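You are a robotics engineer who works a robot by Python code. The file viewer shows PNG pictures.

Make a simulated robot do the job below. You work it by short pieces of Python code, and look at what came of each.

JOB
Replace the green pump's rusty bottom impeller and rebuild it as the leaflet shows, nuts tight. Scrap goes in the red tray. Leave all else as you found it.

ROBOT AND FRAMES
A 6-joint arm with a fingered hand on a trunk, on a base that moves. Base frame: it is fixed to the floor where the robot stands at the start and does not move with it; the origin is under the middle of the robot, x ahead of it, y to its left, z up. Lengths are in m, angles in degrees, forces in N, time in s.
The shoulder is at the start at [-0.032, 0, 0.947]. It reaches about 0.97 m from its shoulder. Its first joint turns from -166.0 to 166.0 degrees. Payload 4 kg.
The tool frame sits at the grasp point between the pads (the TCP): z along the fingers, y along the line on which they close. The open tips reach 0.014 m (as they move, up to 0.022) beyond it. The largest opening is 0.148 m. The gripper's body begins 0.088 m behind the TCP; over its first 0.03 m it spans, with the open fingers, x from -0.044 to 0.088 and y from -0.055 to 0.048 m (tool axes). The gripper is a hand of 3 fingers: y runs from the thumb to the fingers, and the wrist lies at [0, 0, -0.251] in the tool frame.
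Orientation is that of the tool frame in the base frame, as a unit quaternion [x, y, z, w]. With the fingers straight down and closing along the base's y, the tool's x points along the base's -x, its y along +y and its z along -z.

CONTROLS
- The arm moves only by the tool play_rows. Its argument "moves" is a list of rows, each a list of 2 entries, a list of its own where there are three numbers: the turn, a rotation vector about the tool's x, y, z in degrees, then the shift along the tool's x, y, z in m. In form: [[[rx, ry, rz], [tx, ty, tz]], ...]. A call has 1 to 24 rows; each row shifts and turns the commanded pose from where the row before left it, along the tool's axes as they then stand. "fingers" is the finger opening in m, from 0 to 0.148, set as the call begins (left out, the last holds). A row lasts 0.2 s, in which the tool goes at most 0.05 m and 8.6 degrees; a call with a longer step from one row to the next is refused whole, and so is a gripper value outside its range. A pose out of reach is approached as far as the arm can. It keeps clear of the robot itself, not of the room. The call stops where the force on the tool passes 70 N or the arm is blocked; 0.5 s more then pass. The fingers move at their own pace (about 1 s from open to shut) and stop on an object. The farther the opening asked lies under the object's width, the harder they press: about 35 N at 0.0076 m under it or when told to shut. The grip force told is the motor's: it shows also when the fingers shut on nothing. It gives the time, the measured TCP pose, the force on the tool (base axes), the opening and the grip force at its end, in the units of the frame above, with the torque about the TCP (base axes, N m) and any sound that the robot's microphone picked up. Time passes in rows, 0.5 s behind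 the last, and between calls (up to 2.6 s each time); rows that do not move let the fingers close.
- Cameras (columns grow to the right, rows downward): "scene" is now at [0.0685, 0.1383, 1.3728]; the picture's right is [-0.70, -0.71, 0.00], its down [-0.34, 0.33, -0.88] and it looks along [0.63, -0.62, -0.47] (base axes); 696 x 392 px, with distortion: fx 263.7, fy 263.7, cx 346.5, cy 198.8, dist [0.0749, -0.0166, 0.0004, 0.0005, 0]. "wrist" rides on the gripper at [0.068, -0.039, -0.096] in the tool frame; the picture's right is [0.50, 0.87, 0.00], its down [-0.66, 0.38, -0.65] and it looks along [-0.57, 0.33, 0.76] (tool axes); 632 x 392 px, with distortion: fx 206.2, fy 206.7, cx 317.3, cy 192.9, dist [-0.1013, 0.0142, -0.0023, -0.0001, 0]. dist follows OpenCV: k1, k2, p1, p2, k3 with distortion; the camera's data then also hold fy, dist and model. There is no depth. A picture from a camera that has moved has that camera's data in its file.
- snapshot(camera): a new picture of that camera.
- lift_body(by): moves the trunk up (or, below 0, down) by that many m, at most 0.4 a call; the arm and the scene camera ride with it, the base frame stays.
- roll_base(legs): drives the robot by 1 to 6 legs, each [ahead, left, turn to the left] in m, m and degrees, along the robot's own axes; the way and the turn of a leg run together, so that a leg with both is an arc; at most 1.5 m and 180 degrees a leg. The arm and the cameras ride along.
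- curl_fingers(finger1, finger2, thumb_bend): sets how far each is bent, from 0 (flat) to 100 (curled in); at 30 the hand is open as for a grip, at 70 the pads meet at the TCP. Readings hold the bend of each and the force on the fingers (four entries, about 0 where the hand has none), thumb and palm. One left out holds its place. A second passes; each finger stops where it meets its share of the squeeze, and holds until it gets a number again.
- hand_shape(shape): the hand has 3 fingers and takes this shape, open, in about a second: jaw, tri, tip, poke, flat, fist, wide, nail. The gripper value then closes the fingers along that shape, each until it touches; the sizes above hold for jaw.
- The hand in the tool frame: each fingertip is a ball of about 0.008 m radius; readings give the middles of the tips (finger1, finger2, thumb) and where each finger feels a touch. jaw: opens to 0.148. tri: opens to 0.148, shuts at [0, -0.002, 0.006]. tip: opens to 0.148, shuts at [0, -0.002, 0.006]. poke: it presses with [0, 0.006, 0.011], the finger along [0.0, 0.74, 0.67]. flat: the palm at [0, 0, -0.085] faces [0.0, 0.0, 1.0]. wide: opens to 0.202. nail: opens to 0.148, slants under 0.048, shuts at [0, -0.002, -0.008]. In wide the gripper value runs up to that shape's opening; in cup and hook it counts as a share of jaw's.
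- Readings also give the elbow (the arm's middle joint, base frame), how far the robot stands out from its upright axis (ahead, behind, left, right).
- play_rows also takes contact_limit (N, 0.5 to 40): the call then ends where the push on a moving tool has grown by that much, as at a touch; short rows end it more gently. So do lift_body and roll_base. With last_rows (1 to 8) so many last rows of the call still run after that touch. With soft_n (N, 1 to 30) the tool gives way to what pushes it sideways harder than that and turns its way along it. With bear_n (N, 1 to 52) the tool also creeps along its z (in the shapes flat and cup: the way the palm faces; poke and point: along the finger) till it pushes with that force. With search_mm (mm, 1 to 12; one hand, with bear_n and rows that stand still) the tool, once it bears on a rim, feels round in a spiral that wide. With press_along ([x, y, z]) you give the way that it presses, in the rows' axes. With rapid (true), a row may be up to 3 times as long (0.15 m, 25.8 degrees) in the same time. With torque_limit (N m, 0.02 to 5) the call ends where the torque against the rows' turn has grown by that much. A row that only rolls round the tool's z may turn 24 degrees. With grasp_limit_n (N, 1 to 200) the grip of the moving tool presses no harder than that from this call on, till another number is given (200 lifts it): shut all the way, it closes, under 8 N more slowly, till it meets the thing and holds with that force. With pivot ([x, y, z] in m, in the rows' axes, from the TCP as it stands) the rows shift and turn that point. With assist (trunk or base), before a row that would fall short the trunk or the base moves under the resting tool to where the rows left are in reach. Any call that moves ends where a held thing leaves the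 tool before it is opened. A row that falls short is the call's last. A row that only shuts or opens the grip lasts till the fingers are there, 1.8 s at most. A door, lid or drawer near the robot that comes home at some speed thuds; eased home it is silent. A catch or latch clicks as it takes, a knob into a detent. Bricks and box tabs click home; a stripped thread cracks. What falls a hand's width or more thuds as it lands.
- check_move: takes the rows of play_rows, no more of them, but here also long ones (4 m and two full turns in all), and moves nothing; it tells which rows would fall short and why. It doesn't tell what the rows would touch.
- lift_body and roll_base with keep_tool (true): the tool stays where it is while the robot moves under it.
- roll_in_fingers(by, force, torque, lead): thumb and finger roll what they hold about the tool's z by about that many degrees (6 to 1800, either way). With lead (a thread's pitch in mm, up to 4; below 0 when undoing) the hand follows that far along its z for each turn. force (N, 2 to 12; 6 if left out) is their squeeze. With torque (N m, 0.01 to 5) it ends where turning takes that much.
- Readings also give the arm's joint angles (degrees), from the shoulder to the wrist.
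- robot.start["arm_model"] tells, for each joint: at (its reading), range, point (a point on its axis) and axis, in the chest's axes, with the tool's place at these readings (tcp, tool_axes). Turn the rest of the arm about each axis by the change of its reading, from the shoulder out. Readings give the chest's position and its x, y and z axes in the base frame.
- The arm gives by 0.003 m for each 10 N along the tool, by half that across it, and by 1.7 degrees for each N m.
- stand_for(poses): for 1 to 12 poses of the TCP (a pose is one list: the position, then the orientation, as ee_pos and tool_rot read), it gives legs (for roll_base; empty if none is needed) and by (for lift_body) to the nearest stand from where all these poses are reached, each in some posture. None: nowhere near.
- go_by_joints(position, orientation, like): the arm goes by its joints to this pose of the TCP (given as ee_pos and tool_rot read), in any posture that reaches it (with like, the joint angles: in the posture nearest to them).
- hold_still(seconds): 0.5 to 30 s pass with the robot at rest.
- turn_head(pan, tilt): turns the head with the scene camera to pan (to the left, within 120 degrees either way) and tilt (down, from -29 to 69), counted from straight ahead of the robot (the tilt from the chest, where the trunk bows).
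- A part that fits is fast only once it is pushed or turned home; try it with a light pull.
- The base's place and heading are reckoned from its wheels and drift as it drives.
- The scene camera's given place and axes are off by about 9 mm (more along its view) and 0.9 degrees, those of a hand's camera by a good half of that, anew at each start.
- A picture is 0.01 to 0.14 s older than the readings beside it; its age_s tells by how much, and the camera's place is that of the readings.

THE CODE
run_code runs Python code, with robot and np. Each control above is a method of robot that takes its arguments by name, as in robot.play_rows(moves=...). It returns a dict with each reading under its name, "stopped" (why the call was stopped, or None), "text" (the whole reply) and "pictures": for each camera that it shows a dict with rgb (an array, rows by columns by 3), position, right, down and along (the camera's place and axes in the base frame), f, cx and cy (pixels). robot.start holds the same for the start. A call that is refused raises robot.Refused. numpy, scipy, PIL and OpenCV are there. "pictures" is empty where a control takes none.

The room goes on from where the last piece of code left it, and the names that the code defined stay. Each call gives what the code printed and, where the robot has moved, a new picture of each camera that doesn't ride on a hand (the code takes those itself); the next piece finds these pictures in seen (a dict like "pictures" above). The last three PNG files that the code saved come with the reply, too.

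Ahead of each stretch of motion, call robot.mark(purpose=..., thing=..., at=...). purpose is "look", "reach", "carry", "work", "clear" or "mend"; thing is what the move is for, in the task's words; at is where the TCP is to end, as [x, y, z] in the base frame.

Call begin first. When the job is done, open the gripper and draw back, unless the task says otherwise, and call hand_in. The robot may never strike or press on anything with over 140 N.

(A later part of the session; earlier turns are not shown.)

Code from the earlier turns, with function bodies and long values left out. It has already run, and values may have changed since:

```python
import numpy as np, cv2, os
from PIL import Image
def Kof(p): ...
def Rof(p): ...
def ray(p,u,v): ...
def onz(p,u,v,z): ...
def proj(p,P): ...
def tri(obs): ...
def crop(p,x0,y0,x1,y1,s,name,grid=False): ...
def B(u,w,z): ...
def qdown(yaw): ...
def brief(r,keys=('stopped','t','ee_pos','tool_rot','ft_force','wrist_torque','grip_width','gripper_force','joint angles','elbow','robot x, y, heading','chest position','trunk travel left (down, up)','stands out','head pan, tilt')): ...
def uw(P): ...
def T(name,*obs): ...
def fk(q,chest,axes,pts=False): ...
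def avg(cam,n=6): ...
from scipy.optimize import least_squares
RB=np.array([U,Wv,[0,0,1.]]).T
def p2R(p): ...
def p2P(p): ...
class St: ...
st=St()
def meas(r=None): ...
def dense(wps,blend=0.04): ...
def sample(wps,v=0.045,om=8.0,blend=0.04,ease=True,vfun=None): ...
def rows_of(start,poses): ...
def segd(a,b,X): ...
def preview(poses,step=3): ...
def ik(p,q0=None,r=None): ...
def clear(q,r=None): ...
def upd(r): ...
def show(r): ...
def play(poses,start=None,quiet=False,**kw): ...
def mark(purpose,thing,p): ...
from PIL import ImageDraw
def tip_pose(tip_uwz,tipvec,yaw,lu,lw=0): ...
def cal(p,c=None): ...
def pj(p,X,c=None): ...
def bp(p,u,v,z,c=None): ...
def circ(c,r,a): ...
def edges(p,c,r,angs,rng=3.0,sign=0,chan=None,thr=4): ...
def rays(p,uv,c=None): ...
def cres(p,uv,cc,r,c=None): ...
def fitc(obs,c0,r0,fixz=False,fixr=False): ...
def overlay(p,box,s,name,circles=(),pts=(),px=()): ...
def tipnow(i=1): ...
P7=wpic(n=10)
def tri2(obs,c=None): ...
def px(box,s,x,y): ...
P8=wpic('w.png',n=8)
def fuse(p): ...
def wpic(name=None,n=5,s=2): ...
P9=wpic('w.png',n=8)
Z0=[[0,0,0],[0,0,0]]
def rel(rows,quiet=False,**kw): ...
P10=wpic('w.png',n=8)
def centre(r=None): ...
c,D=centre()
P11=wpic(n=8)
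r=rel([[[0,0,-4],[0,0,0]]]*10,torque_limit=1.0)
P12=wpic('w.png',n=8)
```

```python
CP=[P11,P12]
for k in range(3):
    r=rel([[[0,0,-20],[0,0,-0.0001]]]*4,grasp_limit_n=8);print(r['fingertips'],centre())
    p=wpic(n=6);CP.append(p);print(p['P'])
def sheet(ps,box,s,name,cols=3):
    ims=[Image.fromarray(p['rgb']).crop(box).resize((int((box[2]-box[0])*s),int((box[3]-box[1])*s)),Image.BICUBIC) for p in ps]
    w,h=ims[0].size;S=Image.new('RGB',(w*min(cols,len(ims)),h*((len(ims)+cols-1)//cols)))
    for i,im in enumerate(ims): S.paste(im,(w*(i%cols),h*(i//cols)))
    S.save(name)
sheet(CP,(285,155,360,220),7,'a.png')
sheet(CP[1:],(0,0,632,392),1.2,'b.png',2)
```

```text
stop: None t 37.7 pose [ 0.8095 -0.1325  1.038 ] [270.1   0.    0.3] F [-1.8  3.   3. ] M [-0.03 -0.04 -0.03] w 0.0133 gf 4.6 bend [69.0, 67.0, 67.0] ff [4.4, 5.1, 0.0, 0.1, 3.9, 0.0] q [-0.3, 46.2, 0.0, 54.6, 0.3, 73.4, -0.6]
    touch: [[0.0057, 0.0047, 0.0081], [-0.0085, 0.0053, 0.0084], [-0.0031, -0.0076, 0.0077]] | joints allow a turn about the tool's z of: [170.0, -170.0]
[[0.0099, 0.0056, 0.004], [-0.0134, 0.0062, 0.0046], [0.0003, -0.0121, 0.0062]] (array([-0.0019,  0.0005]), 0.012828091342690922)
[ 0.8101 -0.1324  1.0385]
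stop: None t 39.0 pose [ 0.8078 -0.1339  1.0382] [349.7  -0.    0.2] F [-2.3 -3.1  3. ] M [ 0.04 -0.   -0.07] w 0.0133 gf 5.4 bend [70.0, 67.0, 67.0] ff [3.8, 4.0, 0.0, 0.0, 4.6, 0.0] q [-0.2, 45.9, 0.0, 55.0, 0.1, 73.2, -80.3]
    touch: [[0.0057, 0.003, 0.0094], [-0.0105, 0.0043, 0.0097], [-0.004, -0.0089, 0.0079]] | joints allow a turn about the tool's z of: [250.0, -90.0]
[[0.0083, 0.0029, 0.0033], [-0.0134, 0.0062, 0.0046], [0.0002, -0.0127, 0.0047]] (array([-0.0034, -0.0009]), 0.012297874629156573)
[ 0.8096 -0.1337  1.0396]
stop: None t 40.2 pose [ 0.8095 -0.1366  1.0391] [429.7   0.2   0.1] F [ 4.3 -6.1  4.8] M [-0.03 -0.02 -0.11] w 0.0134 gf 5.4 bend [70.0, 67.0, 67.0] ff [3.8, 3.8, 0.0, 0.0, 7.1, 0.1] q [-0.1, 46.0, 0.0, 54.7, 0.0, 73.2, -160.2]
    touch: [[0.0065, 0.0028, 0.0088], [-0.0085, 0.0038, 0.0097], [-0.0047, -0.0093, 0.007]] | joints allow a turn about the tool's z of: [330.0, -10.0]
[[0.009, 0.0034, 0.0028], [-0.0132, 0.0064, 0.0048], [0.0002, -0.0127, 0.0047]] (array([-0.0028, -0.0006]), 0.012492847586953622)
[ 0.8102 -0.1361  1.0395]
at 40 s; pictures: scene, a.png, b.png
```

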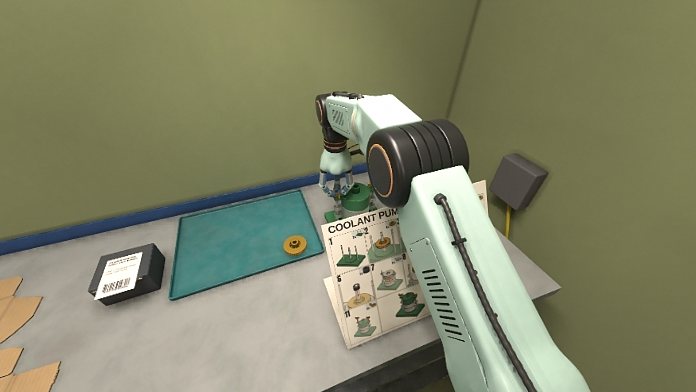

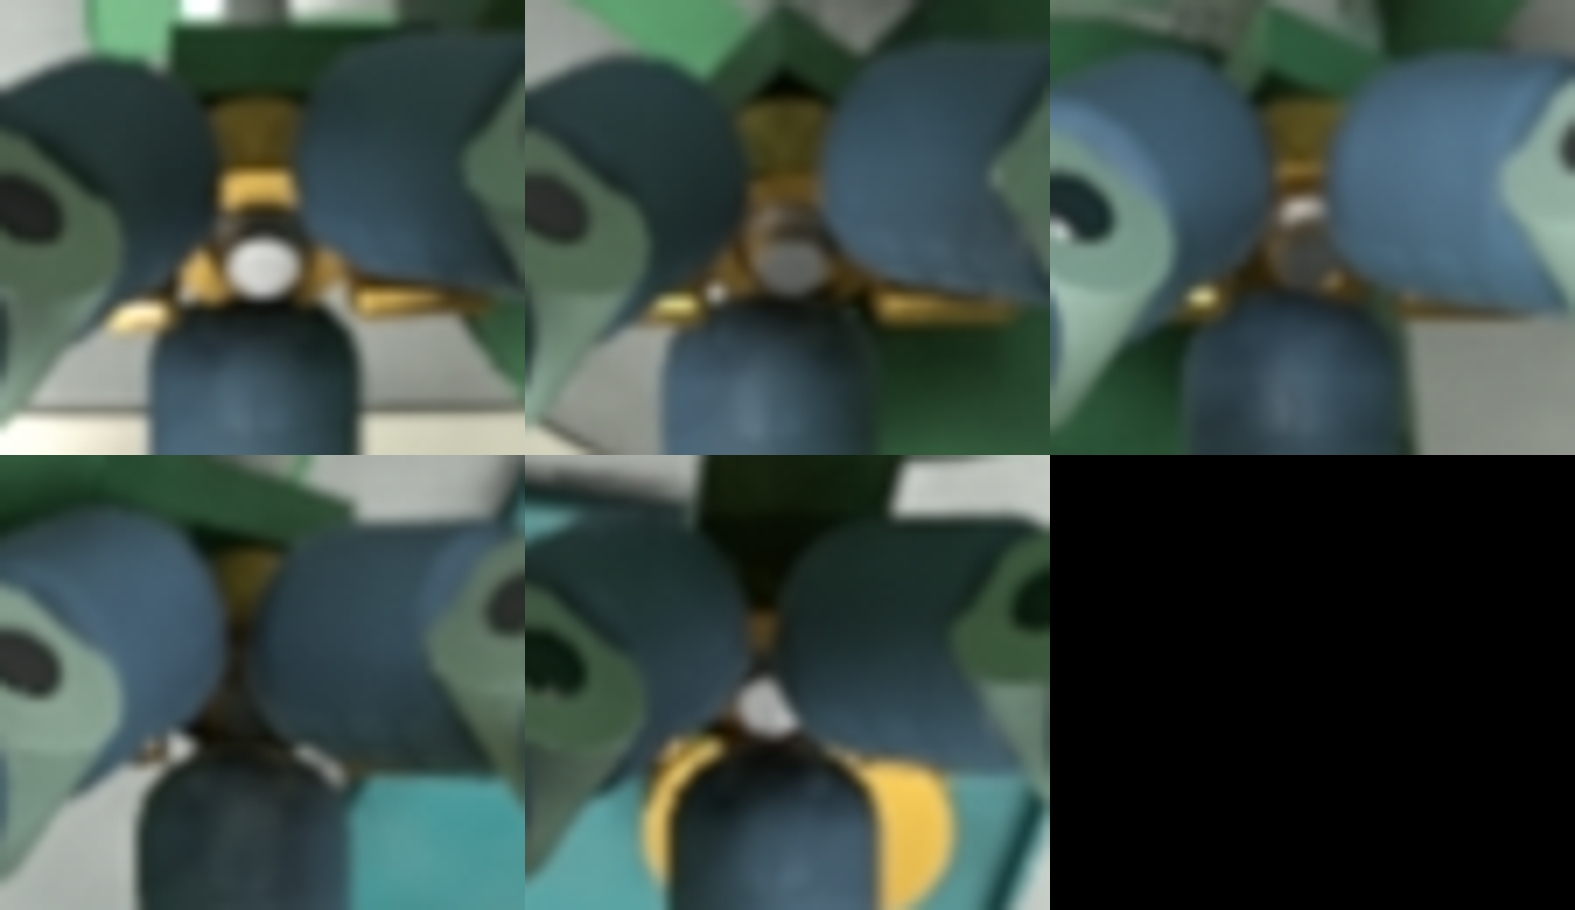

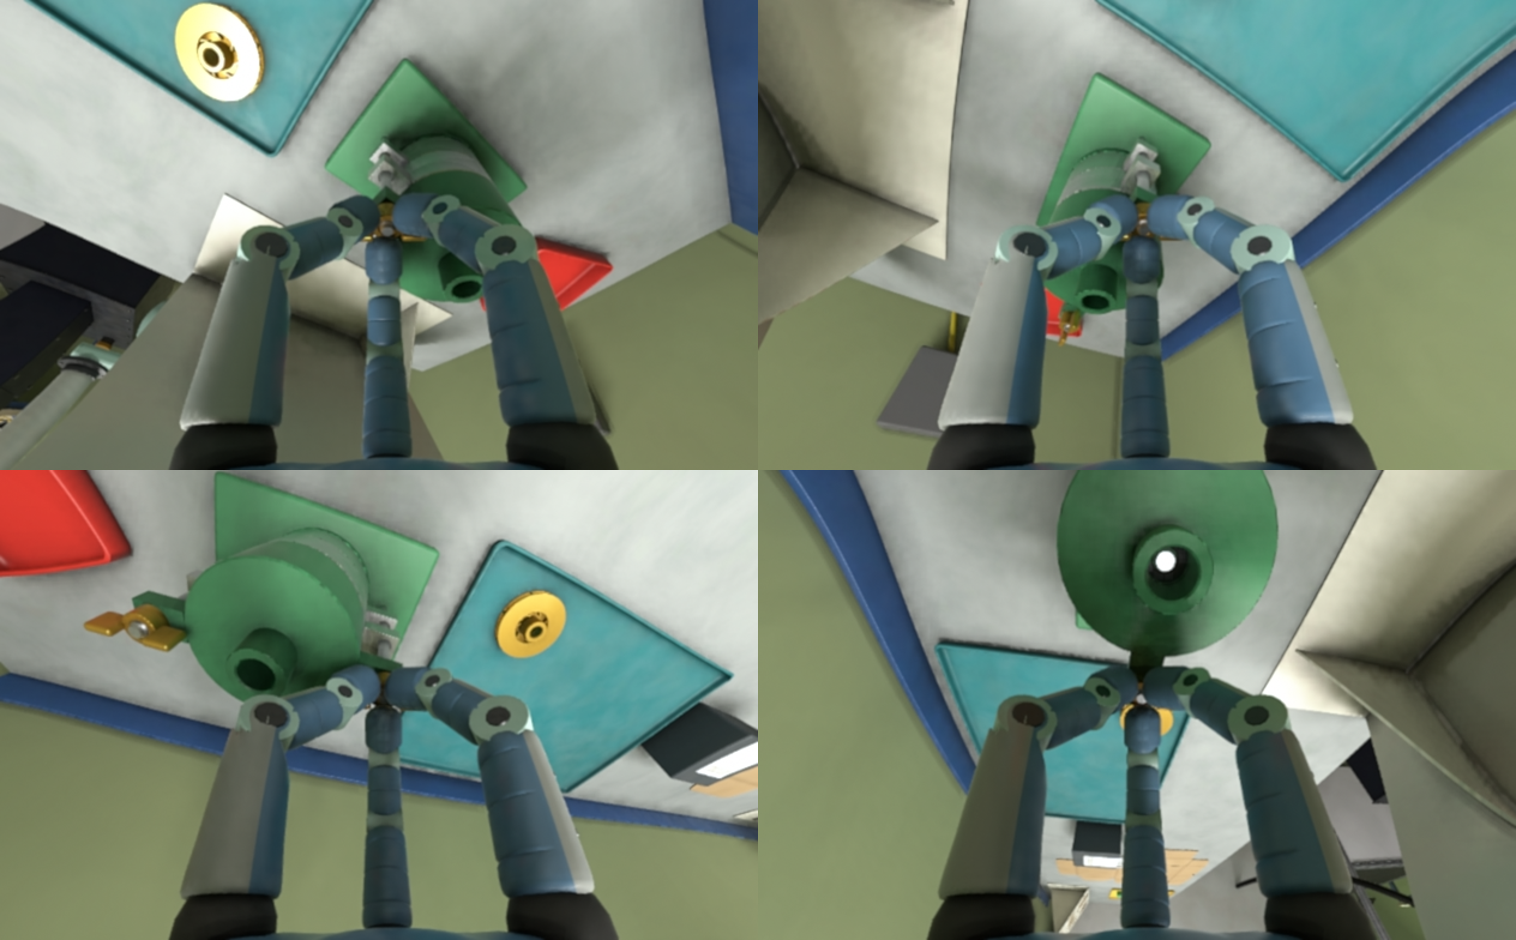

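```python
for rows in ([[[0,0,24],[0,0,-0.005]]],[[[0,0,24],[0.002,0,0]]],[[[0,0,24],[0,0,-0.002]]],[[[0.2,0,24],[0,0,0]]]):
    try: print(robot.check_move(moves=rows)['text'][:60])
    except Exception as e: print('refused',e)
mark('work','wing nut',[0.8106,-0.134,1.06])
r=rel([Z0,[[0,0,0],[0,0,-0.008]],[[0,0,4],[0,0,-0.010]],[[0,0,8],[0,0,-0.004]]]+[[[0,0,24],[0,0,0]]]*12,fingers=0.034)
P13=wpic('w.png',n=8);crop(P13,270,120,380,220,10,'a.png');print(P13['P'])
```

```text
every row is in reach
fingertips at the last pose, as now be
every row is in reach
fingertips at the last pose, as now be
every row is in reach
fingertips at the last pose, as now be
every row is in reach
fingertips at the last pose, as now be
stop: None t 45.2 pose [ 0.8096 -0.1349  1.0588] [129.7  -0.1   0.4] F [ 0.1  0.4 -0.5] M [-0.    0.01  0.02] w 0.0343 gf 0.0 bend [61.0, 61.0, 60.0] ff [0.1, 0.0, 0.0, 0.1, 0.0, 0.1] q [-0.2, 45.5, 0.0, 52.3, 0.4, 76.3, 139.8]
    joints allow a turn about the tool's z of: [30.0, -310.0]
[ 0.8097 -0.134   1.0592]
at 45 s; pictures: scene, w.png, a.png
```

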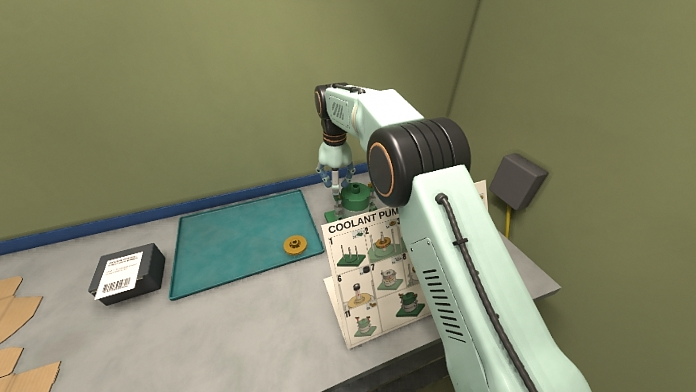

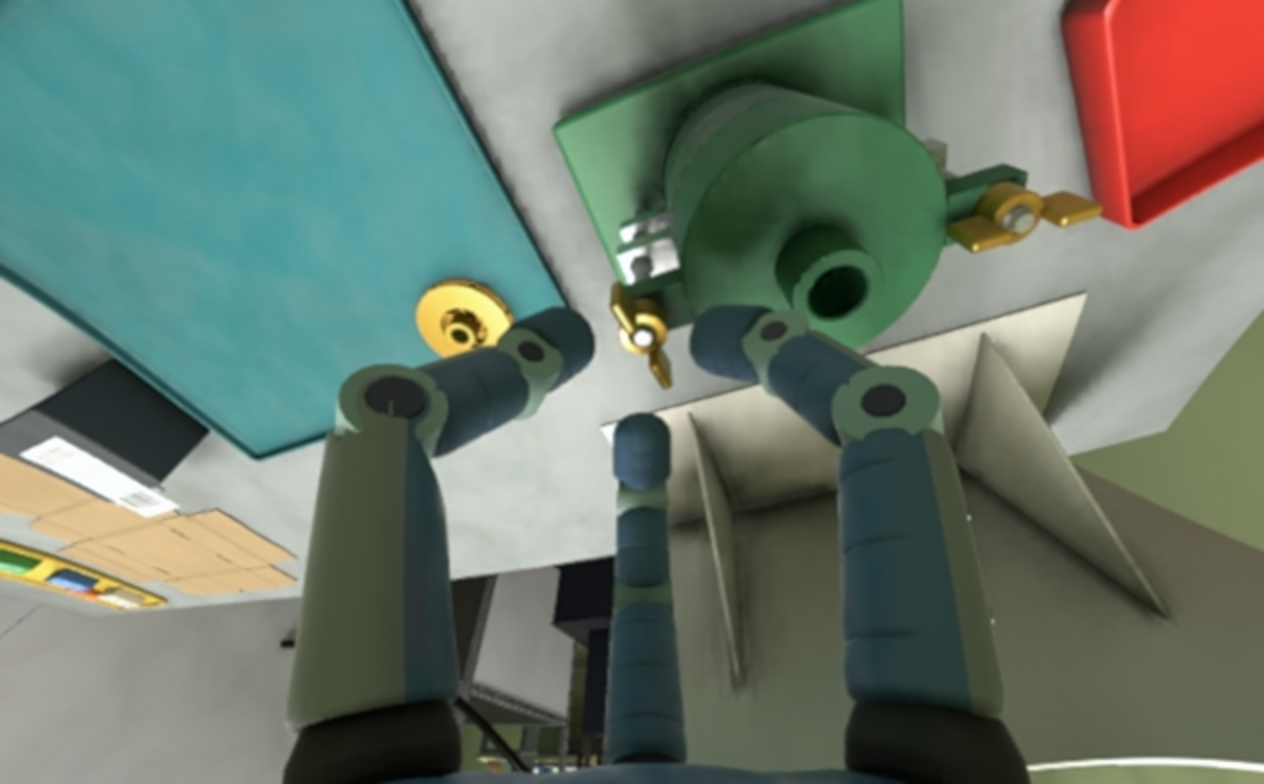

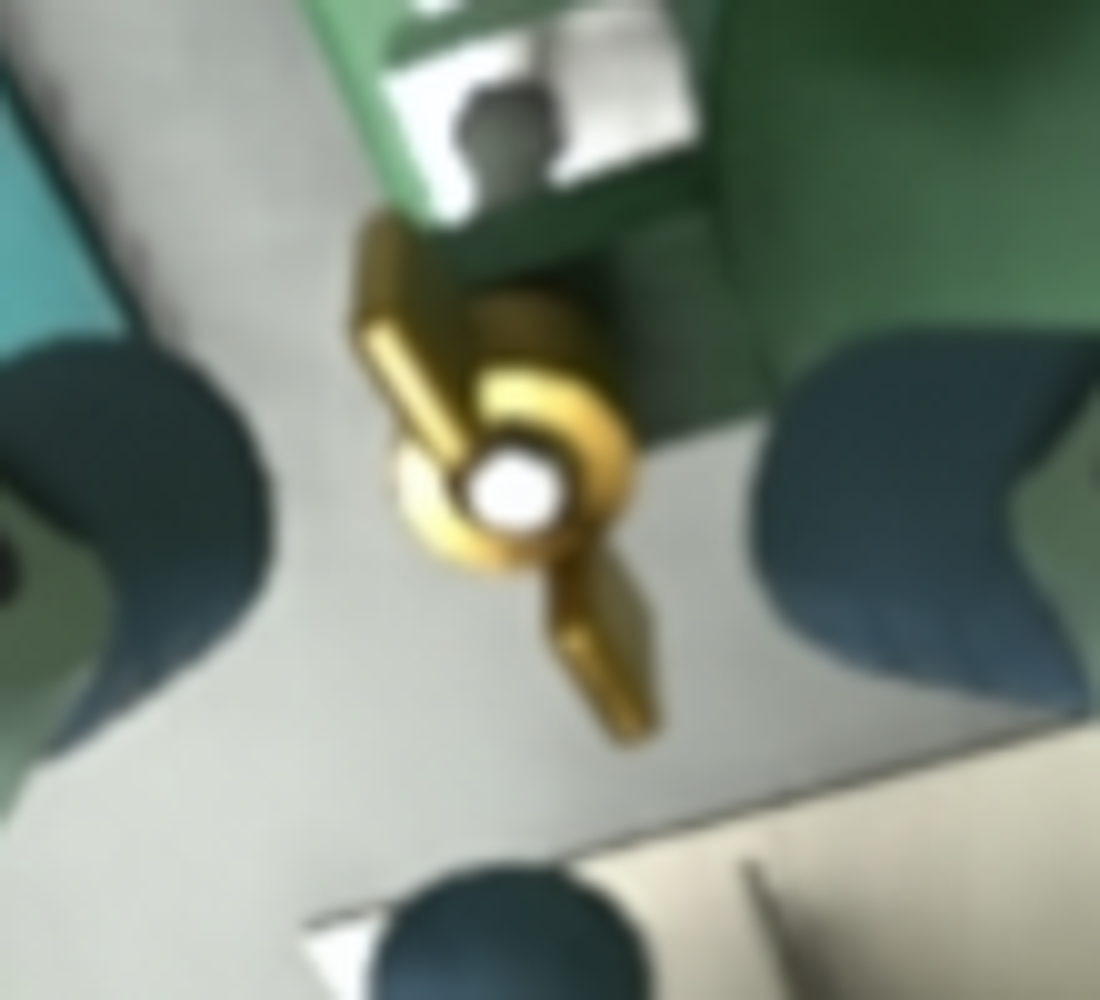

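```python
PS=[P7,P8,P9,P10]+CP+[P13]
CAL=np.array([0,0,0,-0.0025,-0.0025,0.004])
feat={'rodA':[0.8106,-0.134,1.032],'rodB':[0.8106,-0.258,1.032],'boss':[0.8106,-0.196,1.041],'imp':[0.795,0.024,0.904],'bRL':[0.870,-0.107,0.903],'bRR':[0.870,-0.285,0.903],'bFL':[0.750,-0.107,0.903],'lfL':[0.63,-0.03,0.887],'lfR':[0.63,-0.44,0.887]}
def patches(PS,feat,name,h=12,s=6):
    S=Image.new('RGB',(len(PS)*(2*h*s+4),len(feat)*(2*h*s+4)));org={}
    for j,(k,X) in enumerate(feat.items()):
        for i,p in enumerate(PS):
            q=cal(p)
            if (RB@np.array(X)-q['position'])@q['along']<0.03: continue
            u,v=pj(p,X)[0]
            if not(0<u<632 and 0<v<392): continue
            x0,y0=int(round(u))-h,int(round(v))-h
            im=Image.fromarray(p['rgb']).crop((x0,y0,x0+2*h,y0+2*h)).resize((2*h*s,2*h*s),Image.BICUBIC);d=ImageDraw.Draw(im)
            x,y=(u+.5-x0)*s,(v+.5-y0)*s;d.line([x-4,y,x+4,y],fill='red');d.line([x,y-4,x,y+4],fill='red')
            ox,oy=i*(2*h*s+4),j*(2*h*s+4);S.paste(im,(ox,oy));org[(k,i)]=(x0-ox/s,y0-oy/s)
    S.save(name);return org
org=patches(PS,feat,'a.png')
```

```text
at 45 s; pictures: a.png
```

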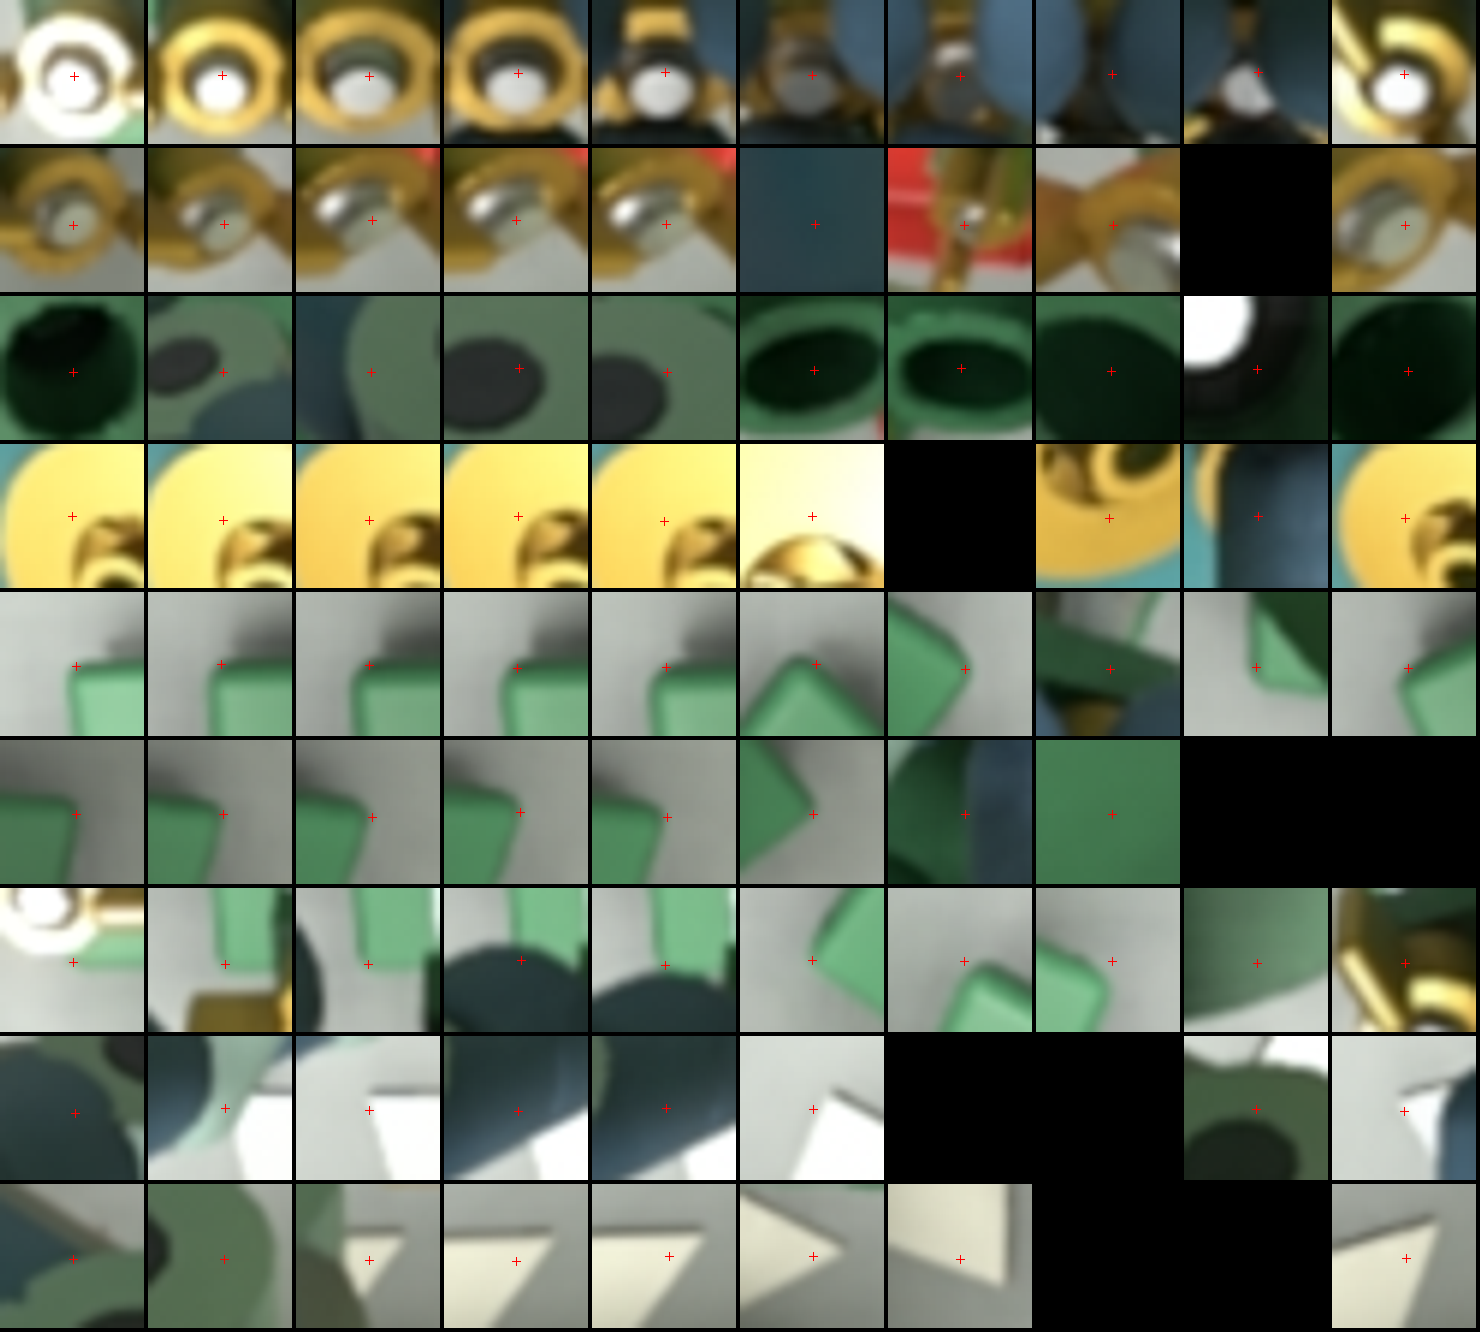

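```python
picks={'rodA':{0:(73,85),1:(221,90),2:(363,91),3:(511,91),4:(661,89),5:(804,88),8:(1249,90),9:(1401,92)},
'rodB':{0:(74,226),1:(224,227),2:(369,227),3:(513,226),4:(663,227),9:(1398,234),7:(1142,262)},
'bRL':{0:(68,665),1:(209,667),2:(352,668),3:(501,668),4:(650,669),5:(803,650),6:(973,670),8:(1252,691),9:(1396,683)},
'bFL':{1:(220,971),2:(363,970),5:(809,960),6:(982,960),7:(1113,985)},
'bRR':{0:(80,799),1:(223,799),2:(368,801),3:(521,796),4:(667,804),5:(817,808)},
'lfL':{2:(368,1094),5:(833,1096),9:(1400,1097)},
'lfR':{2:(405,1236),3:(553,1237),4:(705,1234),5:(845,1251),6:(1005,1288),9:(1437,1222)}}
OBS={k:{i:(org[(k,i)][0]+x/6-.5,org[(k,i)][1]+y/6-.5) for i,(x,y) in v.items()} for k,v in picks.items()}
sig={'rodA':.25,'rodB':.4,'bRL':.8,'bFL':.8,'bRR':.8,'lfL':.4,'lfR':.4}
circs={'boss':[0.8106,-0.196,1.041,0.0088],'cover':[0.8106,-0.196,1.018,0.045],'imp':[0.783,0.015,0.895,0.0356]}
def BA(EOBS):
    keys=list(OBS);ck=list(EOBS);n=len(PS)
    x0=np.r_[CAL,np.zeros(6*n),np.concatenate([feat[k] for k in keys]),np.concatenate([circs[k] for k in ck]) if ck else []]
    def f(x):
        c=x[:6];dp=x[6:6+6*n].reshape(n,6);X=x[6+6*n:6+6*n+3*len(keys)].reshape(-1,3);C=x[6+6*n+3*len(keys):].reshape(-1,4)
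        res=[c[:3]/0.01,c[3:]/0.005,(dp[:,:3]/0.0012).ravel(),(dp[:,3:]/0.0004).ravel()]
        for i,p in enumerate(PS):
            js=[j for j,k in enumerate(keys) if i in OBS[k]]
            if js: res.append(((pj(p,X[js],c+dp[i])-np.array([OBS[keys[j]][i] for j in js]))/np.array([sig[keys[j]] for j in js])[:,None]).ravel())
            for j,k in enumerate(ck):
                if i in EOBS[k] and len(EOBS[k][i])>3: res.append(cres(p,EOBS[k][i],C[j,:3],C[j,3],c+dp[i])/0.0005)
        if 'cover' in ck: res.append([(C[ck.index('cover'),2]-1.018)/0.0003])
        else: res.append([(X[0,2]-1.032)/0.001])
        return np.concatenate(res)
    s=least_squares(f,x0,loss='soft_l1',x_scale=1e-3,max_nfev=25);x=s.x
    for j,k in enumerate(keys): feat[k]=x[6+6*n+3*j:9+6*n+3*j];print(k,feat[k])
    for j,k in enumerate(ck): circs[k]=x[6+6*n+3*len(keys)+4*j:][:4];print(k,circs[k])
    print('CAL',np.degrees(x[:3]),x[3:6]*1000,'rms',np.sqrt(np.mean(s.fun**2)));print(np.round(x[6:6+6*n].reshape(n,6)*1000,1))
    return x[:6]
CAL=BA({})
X,e=tri2([(P7,366/2-.25,213/2-.25),(P9,393/2-.25,294/2-.25),(P12,351/2-.25,94/2-.25),(CP[3],536/1.2-.1,(631-470)/1.2-.1)]);print(X,e)
circs['imp']=[X[0],X[1],X[2]-0.009,0.0356]
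```

```text
rodA [ 0.8108 -0.1335  1.0329]
rodB [ 0.8118 -0.2576  1.0326]
bRL [ 0.8715 -0.1043  0.9027]
bFL [ 0.7511 -0.1051  0.9037]
bRR [ 0.8734 -0.2848  0.9019]
lfL [ 0.6351 -0.0296  0.8838]
lfR [ 0.6405 -0.4459  0.8867]
CAL [-0.03   -0.2054  0.0918] [-1.9777 -3.6525  2.3119] rms 0.4952984292550562
[[-0.6 -0.3 -0.7 -0.2  0.4  0.3]
 [ 0.1 -0.3  0.4 -0.2 -0.1  0. ]
 [-0.   0.2 -0.1  0.  -0.1  0.1]
 [-0.2 -0.3  0.2  0.2 -0.2  0.2]
 [ 0.1 -0.1  0.2 -0.1 -0.1  0. ]
 [ 0.2  0.   0.1  0.5  0.1 -0.1]
 [ 0.1 -0.4  0.1 -0.   0.   0. ]
 [ 0.2 -0.2  0.1 -0.1  0.1 -0.4]
 [-0.   0.2  0.   0.5  0.2 -0.1]
 [ 0.2  0.4 -0.2 -0.3 -0.2 -0.1]]
[0.7781 0.0187 0.9046] [0.0015, 0.0004, 0.0013, 0.0003]
at 45 s; pictures: none, as the robot has not moved
```

```python
def far_angs(p,c,half=80,step=6):
    o=RB.T@cal(p)['position'];a=np.degrees(np.arctan2(c[1]-o[1],c[0]-o[0]));return np.arange(a-half,a+half+1,step)
def notfinger(p,uv):
    if len(uv)==0: return uv
    im=p['rgb'].astype(float);bl=(im[:,:,2]>im[:,:,0]*1.15)&(im[:,:,2]>im[:,:,1]*1.03)
    bl=cv2.dilate(bl.astype(np.uint8),np.ones((5,5),np.uint8))
    return np.array([q for q in uv if not bl[int(round(q[1])),int(round(q[0]))]]).reshape(-1,2)
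for it in range(2):
    E={'boss':{},'cover':{},'imp':{}}
    for i,p in enumerate(PS):
        c=circs['boss']
        if i in (0,5,6,7,9): E['boss'][i]=edges(p,c[:3],c[3],np.arange(0,360,15),2.5,chan=[0,1,0])
        c=circs['cover']
        if i in (0,2,3,4,7,8,9):
            a=np.arange(0,360,8) if i in(8,) else far_angs(p,c,70,6);a=[x for x in a if abs(np.cos(np.radians(x)))>.35]
            E['cover'][i]=notfinger(p,edges(p,c[:3],c[3],a,2.5))
        c=circs['imp']
        if i in (0,1,2,3,4,5,7): E['imp'][i]=edges(p,c[:3],c[3],far_angs(p,c,85,8),3,chan=[-1,0,0.5])
    CAL=BA(E)
overlay(P9,(160,60,540,240),4,'a.png',[(np.array(c[:3]),c[3]) for c in circs.values()],pts=[feat['rodA'],feat['rodB']],px=[E['cover'][2],E['imp'][2]])
print(bp(P13,*px((270,120),10,516,491),1.0325),[ (z,bp(P13,*px((270,120),10,515,470),z)) for z in(1.029,1.030,1.031)])
print([(z,bp(P9,*px((250,130),8,578,510),z)) for z in (1.028,1.029,1.030)],bp(P9,*px((250,130),8,578,538),1.0325))
```

```text
rodA [ 0.8111 -0.1338  1.0327]
rodB [ 0.8124 -0.2573  1.0319]
bRL [ 0.8713 -0.1042  0.9019]
bFL [ 0.7509 -0.1056  0.9026]
bRR [ 0.874  -0.2859  0.899 ]
lfL [ 0.6403 -0.0327  0.8888]
lfR [ 0.6438 -0.4446  0.8872]
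boss [ 0.8118 -0.1959  1.0405  0.0087]
cover [ 0.8114 -0.196   1.018   0.0452]
imp [0.7771 0.0169 0.8974 0.0354]
CAL [ 0.0385 -0.0277 -0.165 ] [-2.0753 -3.926   3.2677] rms 0.8322353422482114
[[ 0.   0.1  0.3  0.1  0.   0.2]
 [ 0.4  0.4  1.2 -0.3 -0.2  0.4]
 [-0.2 -0.2 -0.4  0.   0.   0. ]
 [-0.9 -0.6 -0.3  0.1 -0.1  0.1]
 [ 0.2 -0.5 -0.1 -0.1 -0.1 -0. ]
 [ 0.1  0.3  0.2  0.5  0.3 -0.2]
 [-0.3  0.3 -0.1  0.   0.  -0. ]
 [ 0.5  0.1 -0.  -0.  -0.1 -0.3]
 [-0.1  0.1 -0.4 -0.   0.2 -0. ]
 [ 0.2  0.1 -0.  -0.3 -0.2 -0. ]]
rodA [ 0.8112 -0.1338  1.0327]
rodB [ 0.8123 -0.2573  1.0317]
bRL [ 0.8713 -0.1042  0.9018]
bFL [ 0.7508 -0.1056  0.902 ]
bRR [ 0.874  -0.2859  0.8989]
lfL [ 0.6405 -0.0327  0.8885]
lfR [ 0.6438 -0.4446  0.8868]
boss [ 0.8119 -0.1958  1.0404  0.0087]
cover [ 0.8117 -0.196   1.018   0.0453]
imp [0.7769 0.0171 0.8967 0.0354]
CAL [ 0.0992 -0.0292 -0.1629] [-2.0578 -3.8533  3.5663] rms 0.8700052859559363
[[-0.1  0.1 -0.   0.1 -0.   0.3]
 [ 0.4  0.4  1.2 -0.3 -0.2  0.4]
 [-0.2 -0.1 -0.3  0.   0.1  0. ]
 [-0.8 -0.5 -0.4  0.1 -0.1  0.1]
 [ 0.3 -0.5 -0.  -0.1 -0.  -0.1]
 [ 0.1  0.3  0.3  0.6  0.3 -0.2]
 [-0.4  0.3 -0.1  0.   0.1 -0.1]
 [ 0.6 -0.1  0.1 -0.  -0.3 -0.4]
 [-0.2 -0.1 -0.4 -0.1  0.3  0.1]
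 [ 0.2  0.1 -0.  -0.3 -0.2 -0.1]]
[ 0.8108 -0.1341  1.0325] [(1.029, array([ 0.8102, -0.1338,  1.029 ])), (1.03, array([ 0.8108, -0.1341,  1.03  ])), (1.031, array([ 0.8114, -0.1343,  1.031 ]))]
[(1.028, array([ 0.81  , -0.1339,  1.028 ])), (1.029, array([ 0.8108, -0.1339,  1.029 ])), (1.03, array([ 0.8117, -0.1338,  1.03  ]))] [ 0.8111 -0.1338  1.0325]
at 45 s; pictures: a.png
```

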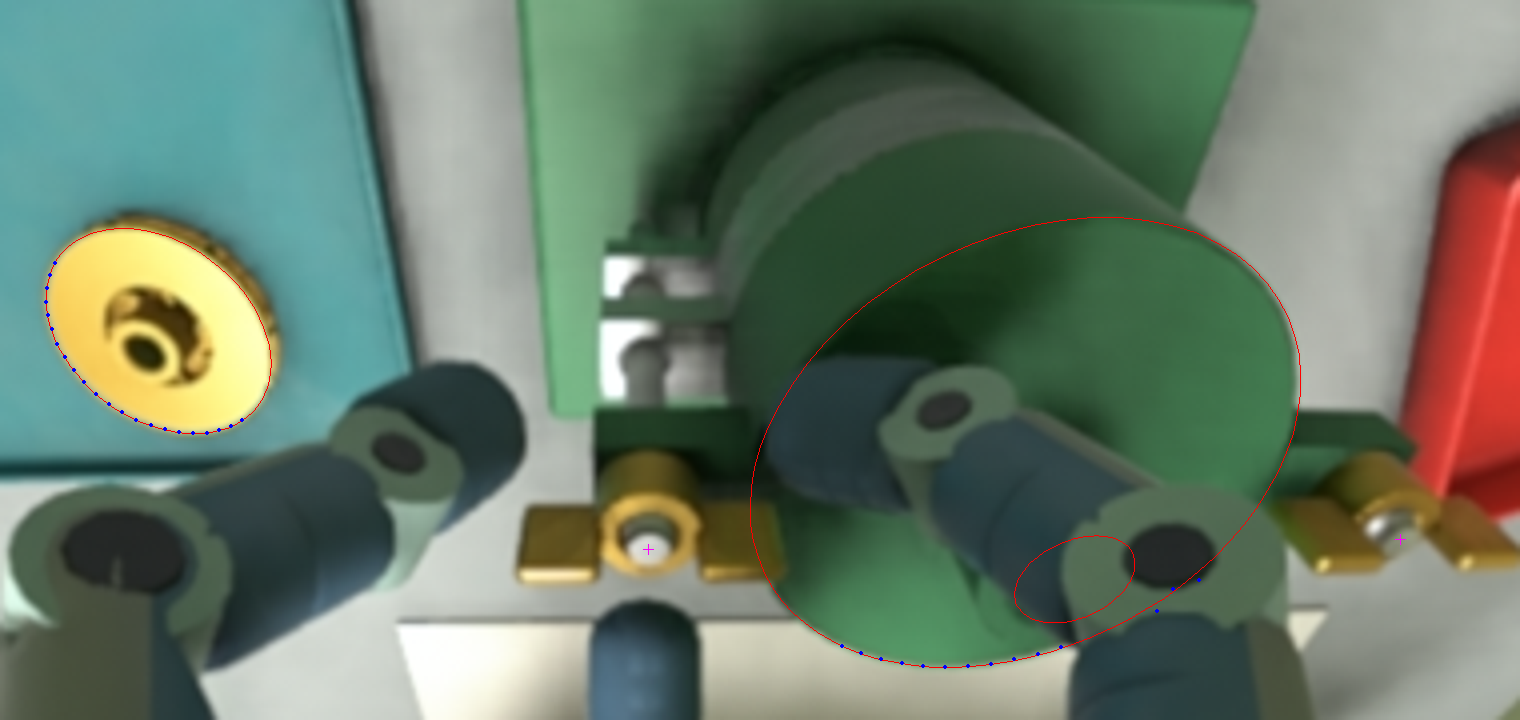

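```python
RODA=np.array([0.8110,-0.1339]);RODB=np.array([0.8123,-0.2575]);CEN=np.array([0.8117,-0.1958])
st.cmd=np.r_[P13['P'],129.8,0,0.2]
def go(poses,**kw): return play(poses,st.cmd,**kw)
def P_(c,z,yaw): return np.array([c[0],c[1],z,yaw,0,0.])
def turn_rows(c,z0,z1,y0,y1):
    n=int(np.ceil(abs(y1-y0)/23.9+0.5));w=np.ones(n);w[0]=w[-1]=.75;s=np.cumsum(w)/w.sum()
    return [P_(c,z0+(z1-z0)*t,y0+(y1-y0)*t) for t in s]
def back_rows(c,z0,zup,z1,y0,y1):
    sg=np.sign(y1-y0)
    rows=[P_(c,z0+0.002,y0),P_(c,z0+(zup-z0)*.6,y0),P_(c,zup,y0+sg*8)]
    n=int(np.ceil((abs(y1-y0)-16)/23.9))
    rows+=[P_(c,zup,y) for y in np.linspace(y0+sg*8,y1-sg*8,n+1)[1:]]
    return rows+[P_(c,zup-0.003,y1),P_(c,(zup+z1)/2-0.003,y1),P_(c,z1,y1)]
def fused(): 
    r=st.r;Pf,_=fk(r['joint angles'],np.array(r['chest position']),r['chest axes']);return RB.T@(np.array(r['ee_pos'])+Pf+np.array([0.0004,-0.0002,0.0005]))/2
def line(r):
    F=RB.T@np.array(r['ft_force']);print(r['stopped'],r['t'],np.round(fused(),4),round(meas()[3],1),'F',np.round(F,1),'Mz',r['wrist_torque'][2],'w',r['grip_width'],'ff',[r['finger forces'][i] for i in(0,1,4)],[l for l in r['text'].split('\n') if 'sound' in l or 'heard' in l])
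mark('work','wing nut',P_(RODA,1.0355,130))
line(go([P_(RODA,1.052,130),P_(RODA,1.042,130),P_(RODA,1.0358,130)],fingers=0.040,quiet=True))
NP=[];turnsA=280/360
for k in range(3):
    line(go([P_(RODA,1.0358,130)]+turn_rows(RODA,1.0358,1.0358,130,432),fingers=0.018,quiet=True));turnsA+=300/360
    line(go(back_rows(RODA,1.0358,1.056+turnsA*0.001,1.0358,432,130),fingers=0.040,quiet=True))
    NP.append(wpic())
sheet(NP,(280,150,365,225),6,'a.png')
```

```text
None 46.2 [ 0.8107 -0.1342  1.037 ] 130.2 F [ 1.1 -0.2 -0.1] Mz -0.02 w 0.0403 ff [0.0, 0.0, 0.0] []
None 50.5 [ 0.8108 -0.1334  1.0365] 432.2 F [ 1.4 -1.4  0.9] Mz -0.04 w 0.0187 ff [3.9, 3.4, 2.0] []
None 54.6 [ 0.8116 -0.134   1.0362] 130.2 F [-0.6 -0.3  0.5] Mz -0.01 w 0.0401 ff [0.0, 0.0, 0.1] []
None 58.9 [ 0.8102 -0.1334  1.038 ] 432.5 F [-1.3  2.7  2.6] Mz -0.03 w 0.0173 ff [3.0, 1.3, 1.4] []
None 62.9 [ 0.8108 -0.1336  1.0365] 130.4 F [ 0.4  0.7 -0.6] Mz -0.02 w 0.0397 ff [0.0, 0.0, 0.0] []
None 67.2 [ 0.8108 -0.134   1.0366] 432.6 F [-0.7 -2.1  0. ] Mz -0.04 w 0.0229 ff [3.2, 4.2, 3.5] []
None 71.3 [ 0.811  -0.1336  1.0366] 130.4 F [-0.7 -0.4 -0.3] Mz -0.02 w 0.0407 ff [0.1, 0.0, 0.0] []
at 71 s; pictures: scene, a.png
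```

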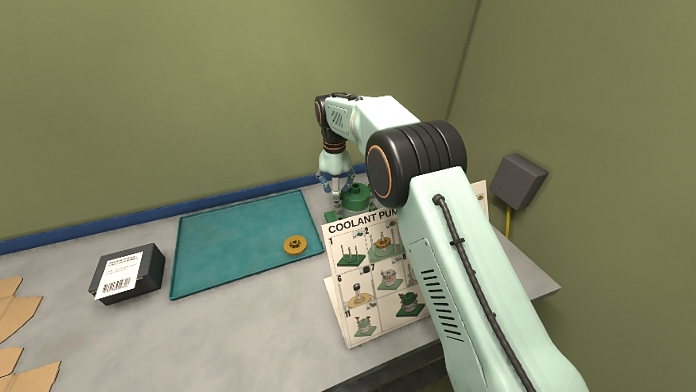

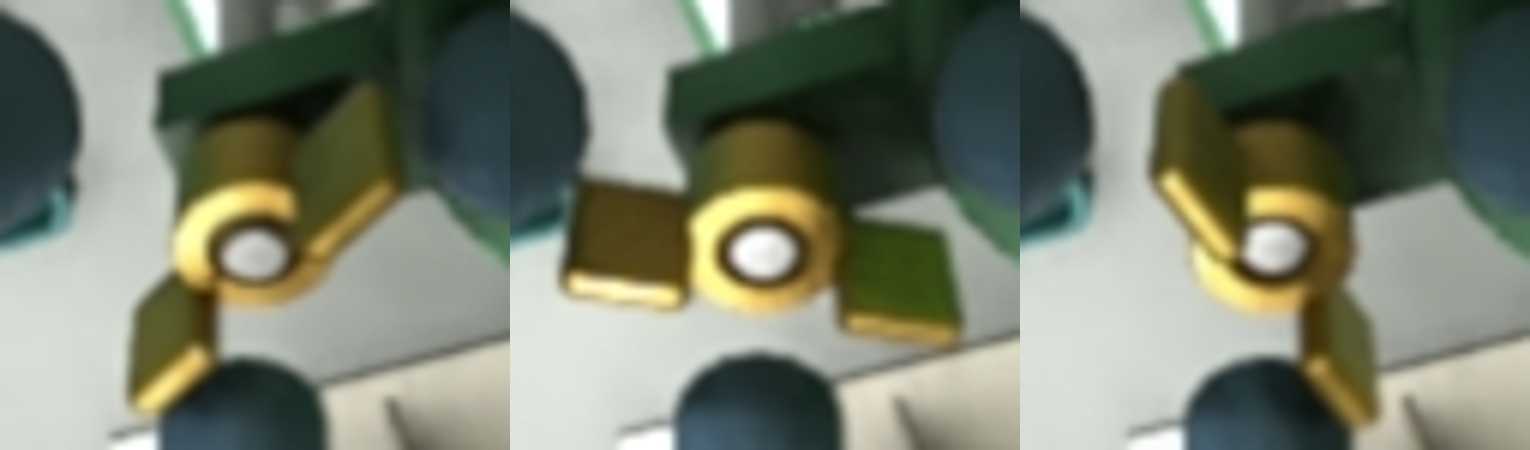

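```python
def zgrip(h): return max(1.0358,1.018+h+0.006+0.006)
def out_stroke(c,turns,y0=122,pull=0.0015):
    h0=turns*0.001;h1=h0+0.00083;z0,z1=zgrip(h0),zgrip(h1)
    rows=[P_(c,z0,y0)]+turn_rows(c,z0,z1+pull,y0,y0+310)+[P_(c,z1+pull,y0+310)]*2
    r=go(rows,fingers=0.016,quiet=True);line(r);print('   ',round(turns+300/360,2),[l for l in r['text'].split('\n') if 'mean' in l],'cmd z',round(z1+pull,4))
    return r
def out_back(c,turns,y0=122):
    h=turns*0.001
    r=go(back_rows(c,st.cmd[2],1.056+h,zgrip(h),st.cmd[3],y0),fingers=0.040,quiet=True);line(r);return r
def meanF(r):
    import re
    m=re.search(r'mean force: \[(.*?)\]',r['text']);return RB.T@np.array([float(x) for x in m.group(1).split(',')])
NP=[]
for k in range(3):
    r=out_stroke(RODA,turnsA);turnsA+=300/360
    if meanF(r)[2]>-0.8: print('no pull felt');break
    out_back(RODA,turnsA);NP.append(wpic())
NP.append(wpic())
sheet(NP,(280,150,365,225),5,'a.png',4)
```

```text
None 75.2 [ 0.8117 -0.1342  1.0371] 432.5 F [ 0.6 -0.3  0.2] Mz -0.02 w 0.0197 ff [7.4, 5.3, 3.4] []
    4.11 ['mean force: [0.29, -1.0, 0.14]'] cmd z 1.0373
no pull felt
at 75 s; pictures: scene, a.png
```

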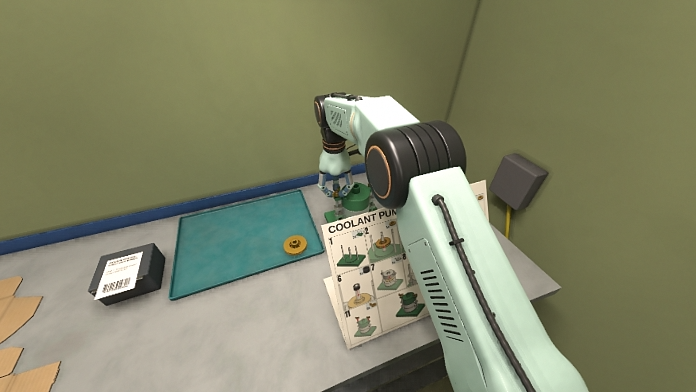

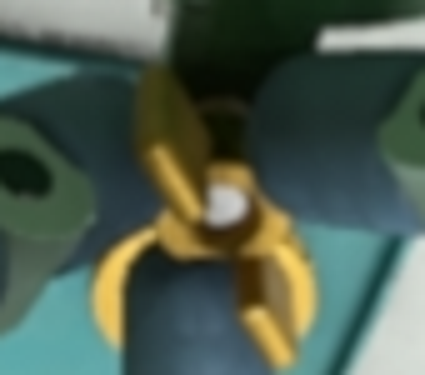

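```python
p=st.cmd.copy();p[2]+=0.003
r=go([p,p,p],quiet=True);line(r);print(meanF(r))
NP.append(wpic());sheet(NP,(280,150,365,225),7,'a.png',4)
```

```text
None 76.3 [ 0.8117 -0.1333  1.0402] 432.4 F [ 0.2  0.3 -1.1] Mz 0.0 w 0.019 ff [6.1, 5.1, 3.0] []
[ 0.4513 -0.6076 -0.72  ]
at 76 s; pictures: scene, a.png
```

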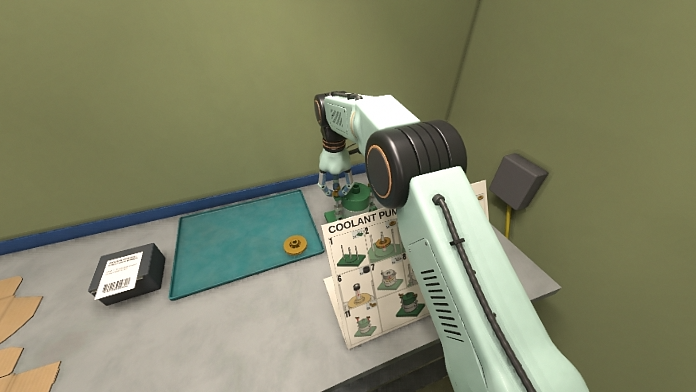

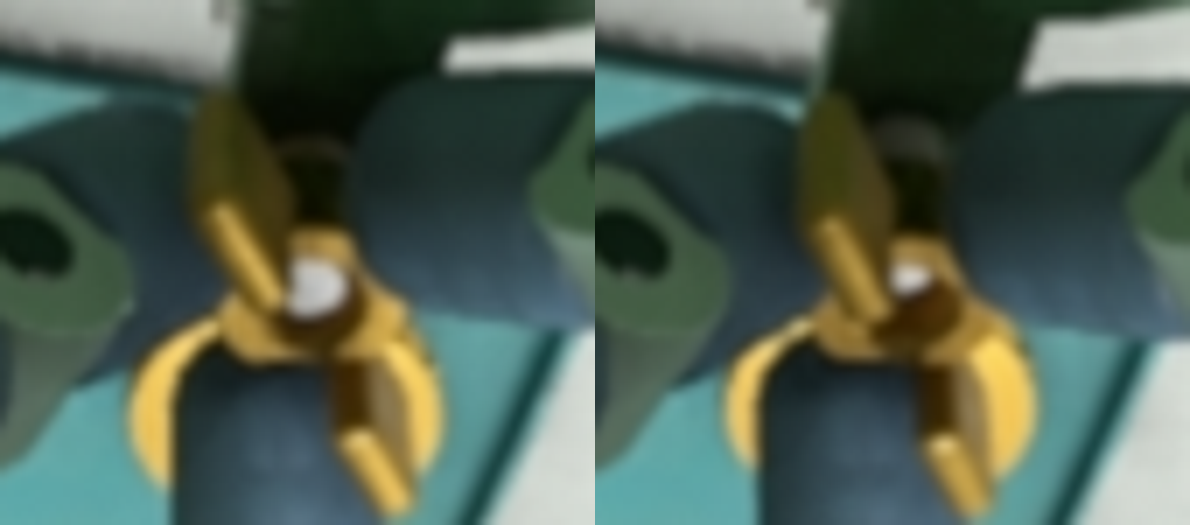

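```python
mark('carry','wing nut',P_(RODA,1.06,432))
ps=[P_(RODA,z,432) for z in np.arange(1.0433,1.0605,0.003)]
r=go(ps,contact_limit=4);print(r['fingertips'],centre())
p=wpic('w.png',n=8);NP.append(p);sheet(NP,(280,150,365,225),6,'a.png',4)
```

```text
stop: None t 78.0 pose [ 0.8112 -0.1345  1.0587] [432.4   0.2  -0.3] F [-0.1 -0.3 -0.4] M [0.03 0.   0.02] w 0.0186 gf 7.7 bend [68.0, 67.0, 66.0] ff [6.3, 5.5, 0.0, 0.0, 3.4, 0.1] q [-0.4, 45.5, 0.0, 52.5, -0.3, 75.9, -162.5]
    touch: [[0.0077, 0.0045, 0.0035], [-0.009, 0.0056, 0.0049], [-0.001, -0.0071, 0.0037]] | joints allow a turn about the tool's z of: [330.0, -10.0]
[[0.0124, 0.0064, 0.004], [-0.014, 0.0045, 0.005], [-0.0001, -0.0127, 0.0037]] (array([-0.0005,  0.0012]), 0.013903748966723618)
at 78 s; pictures: scene, w.png, a.png
```

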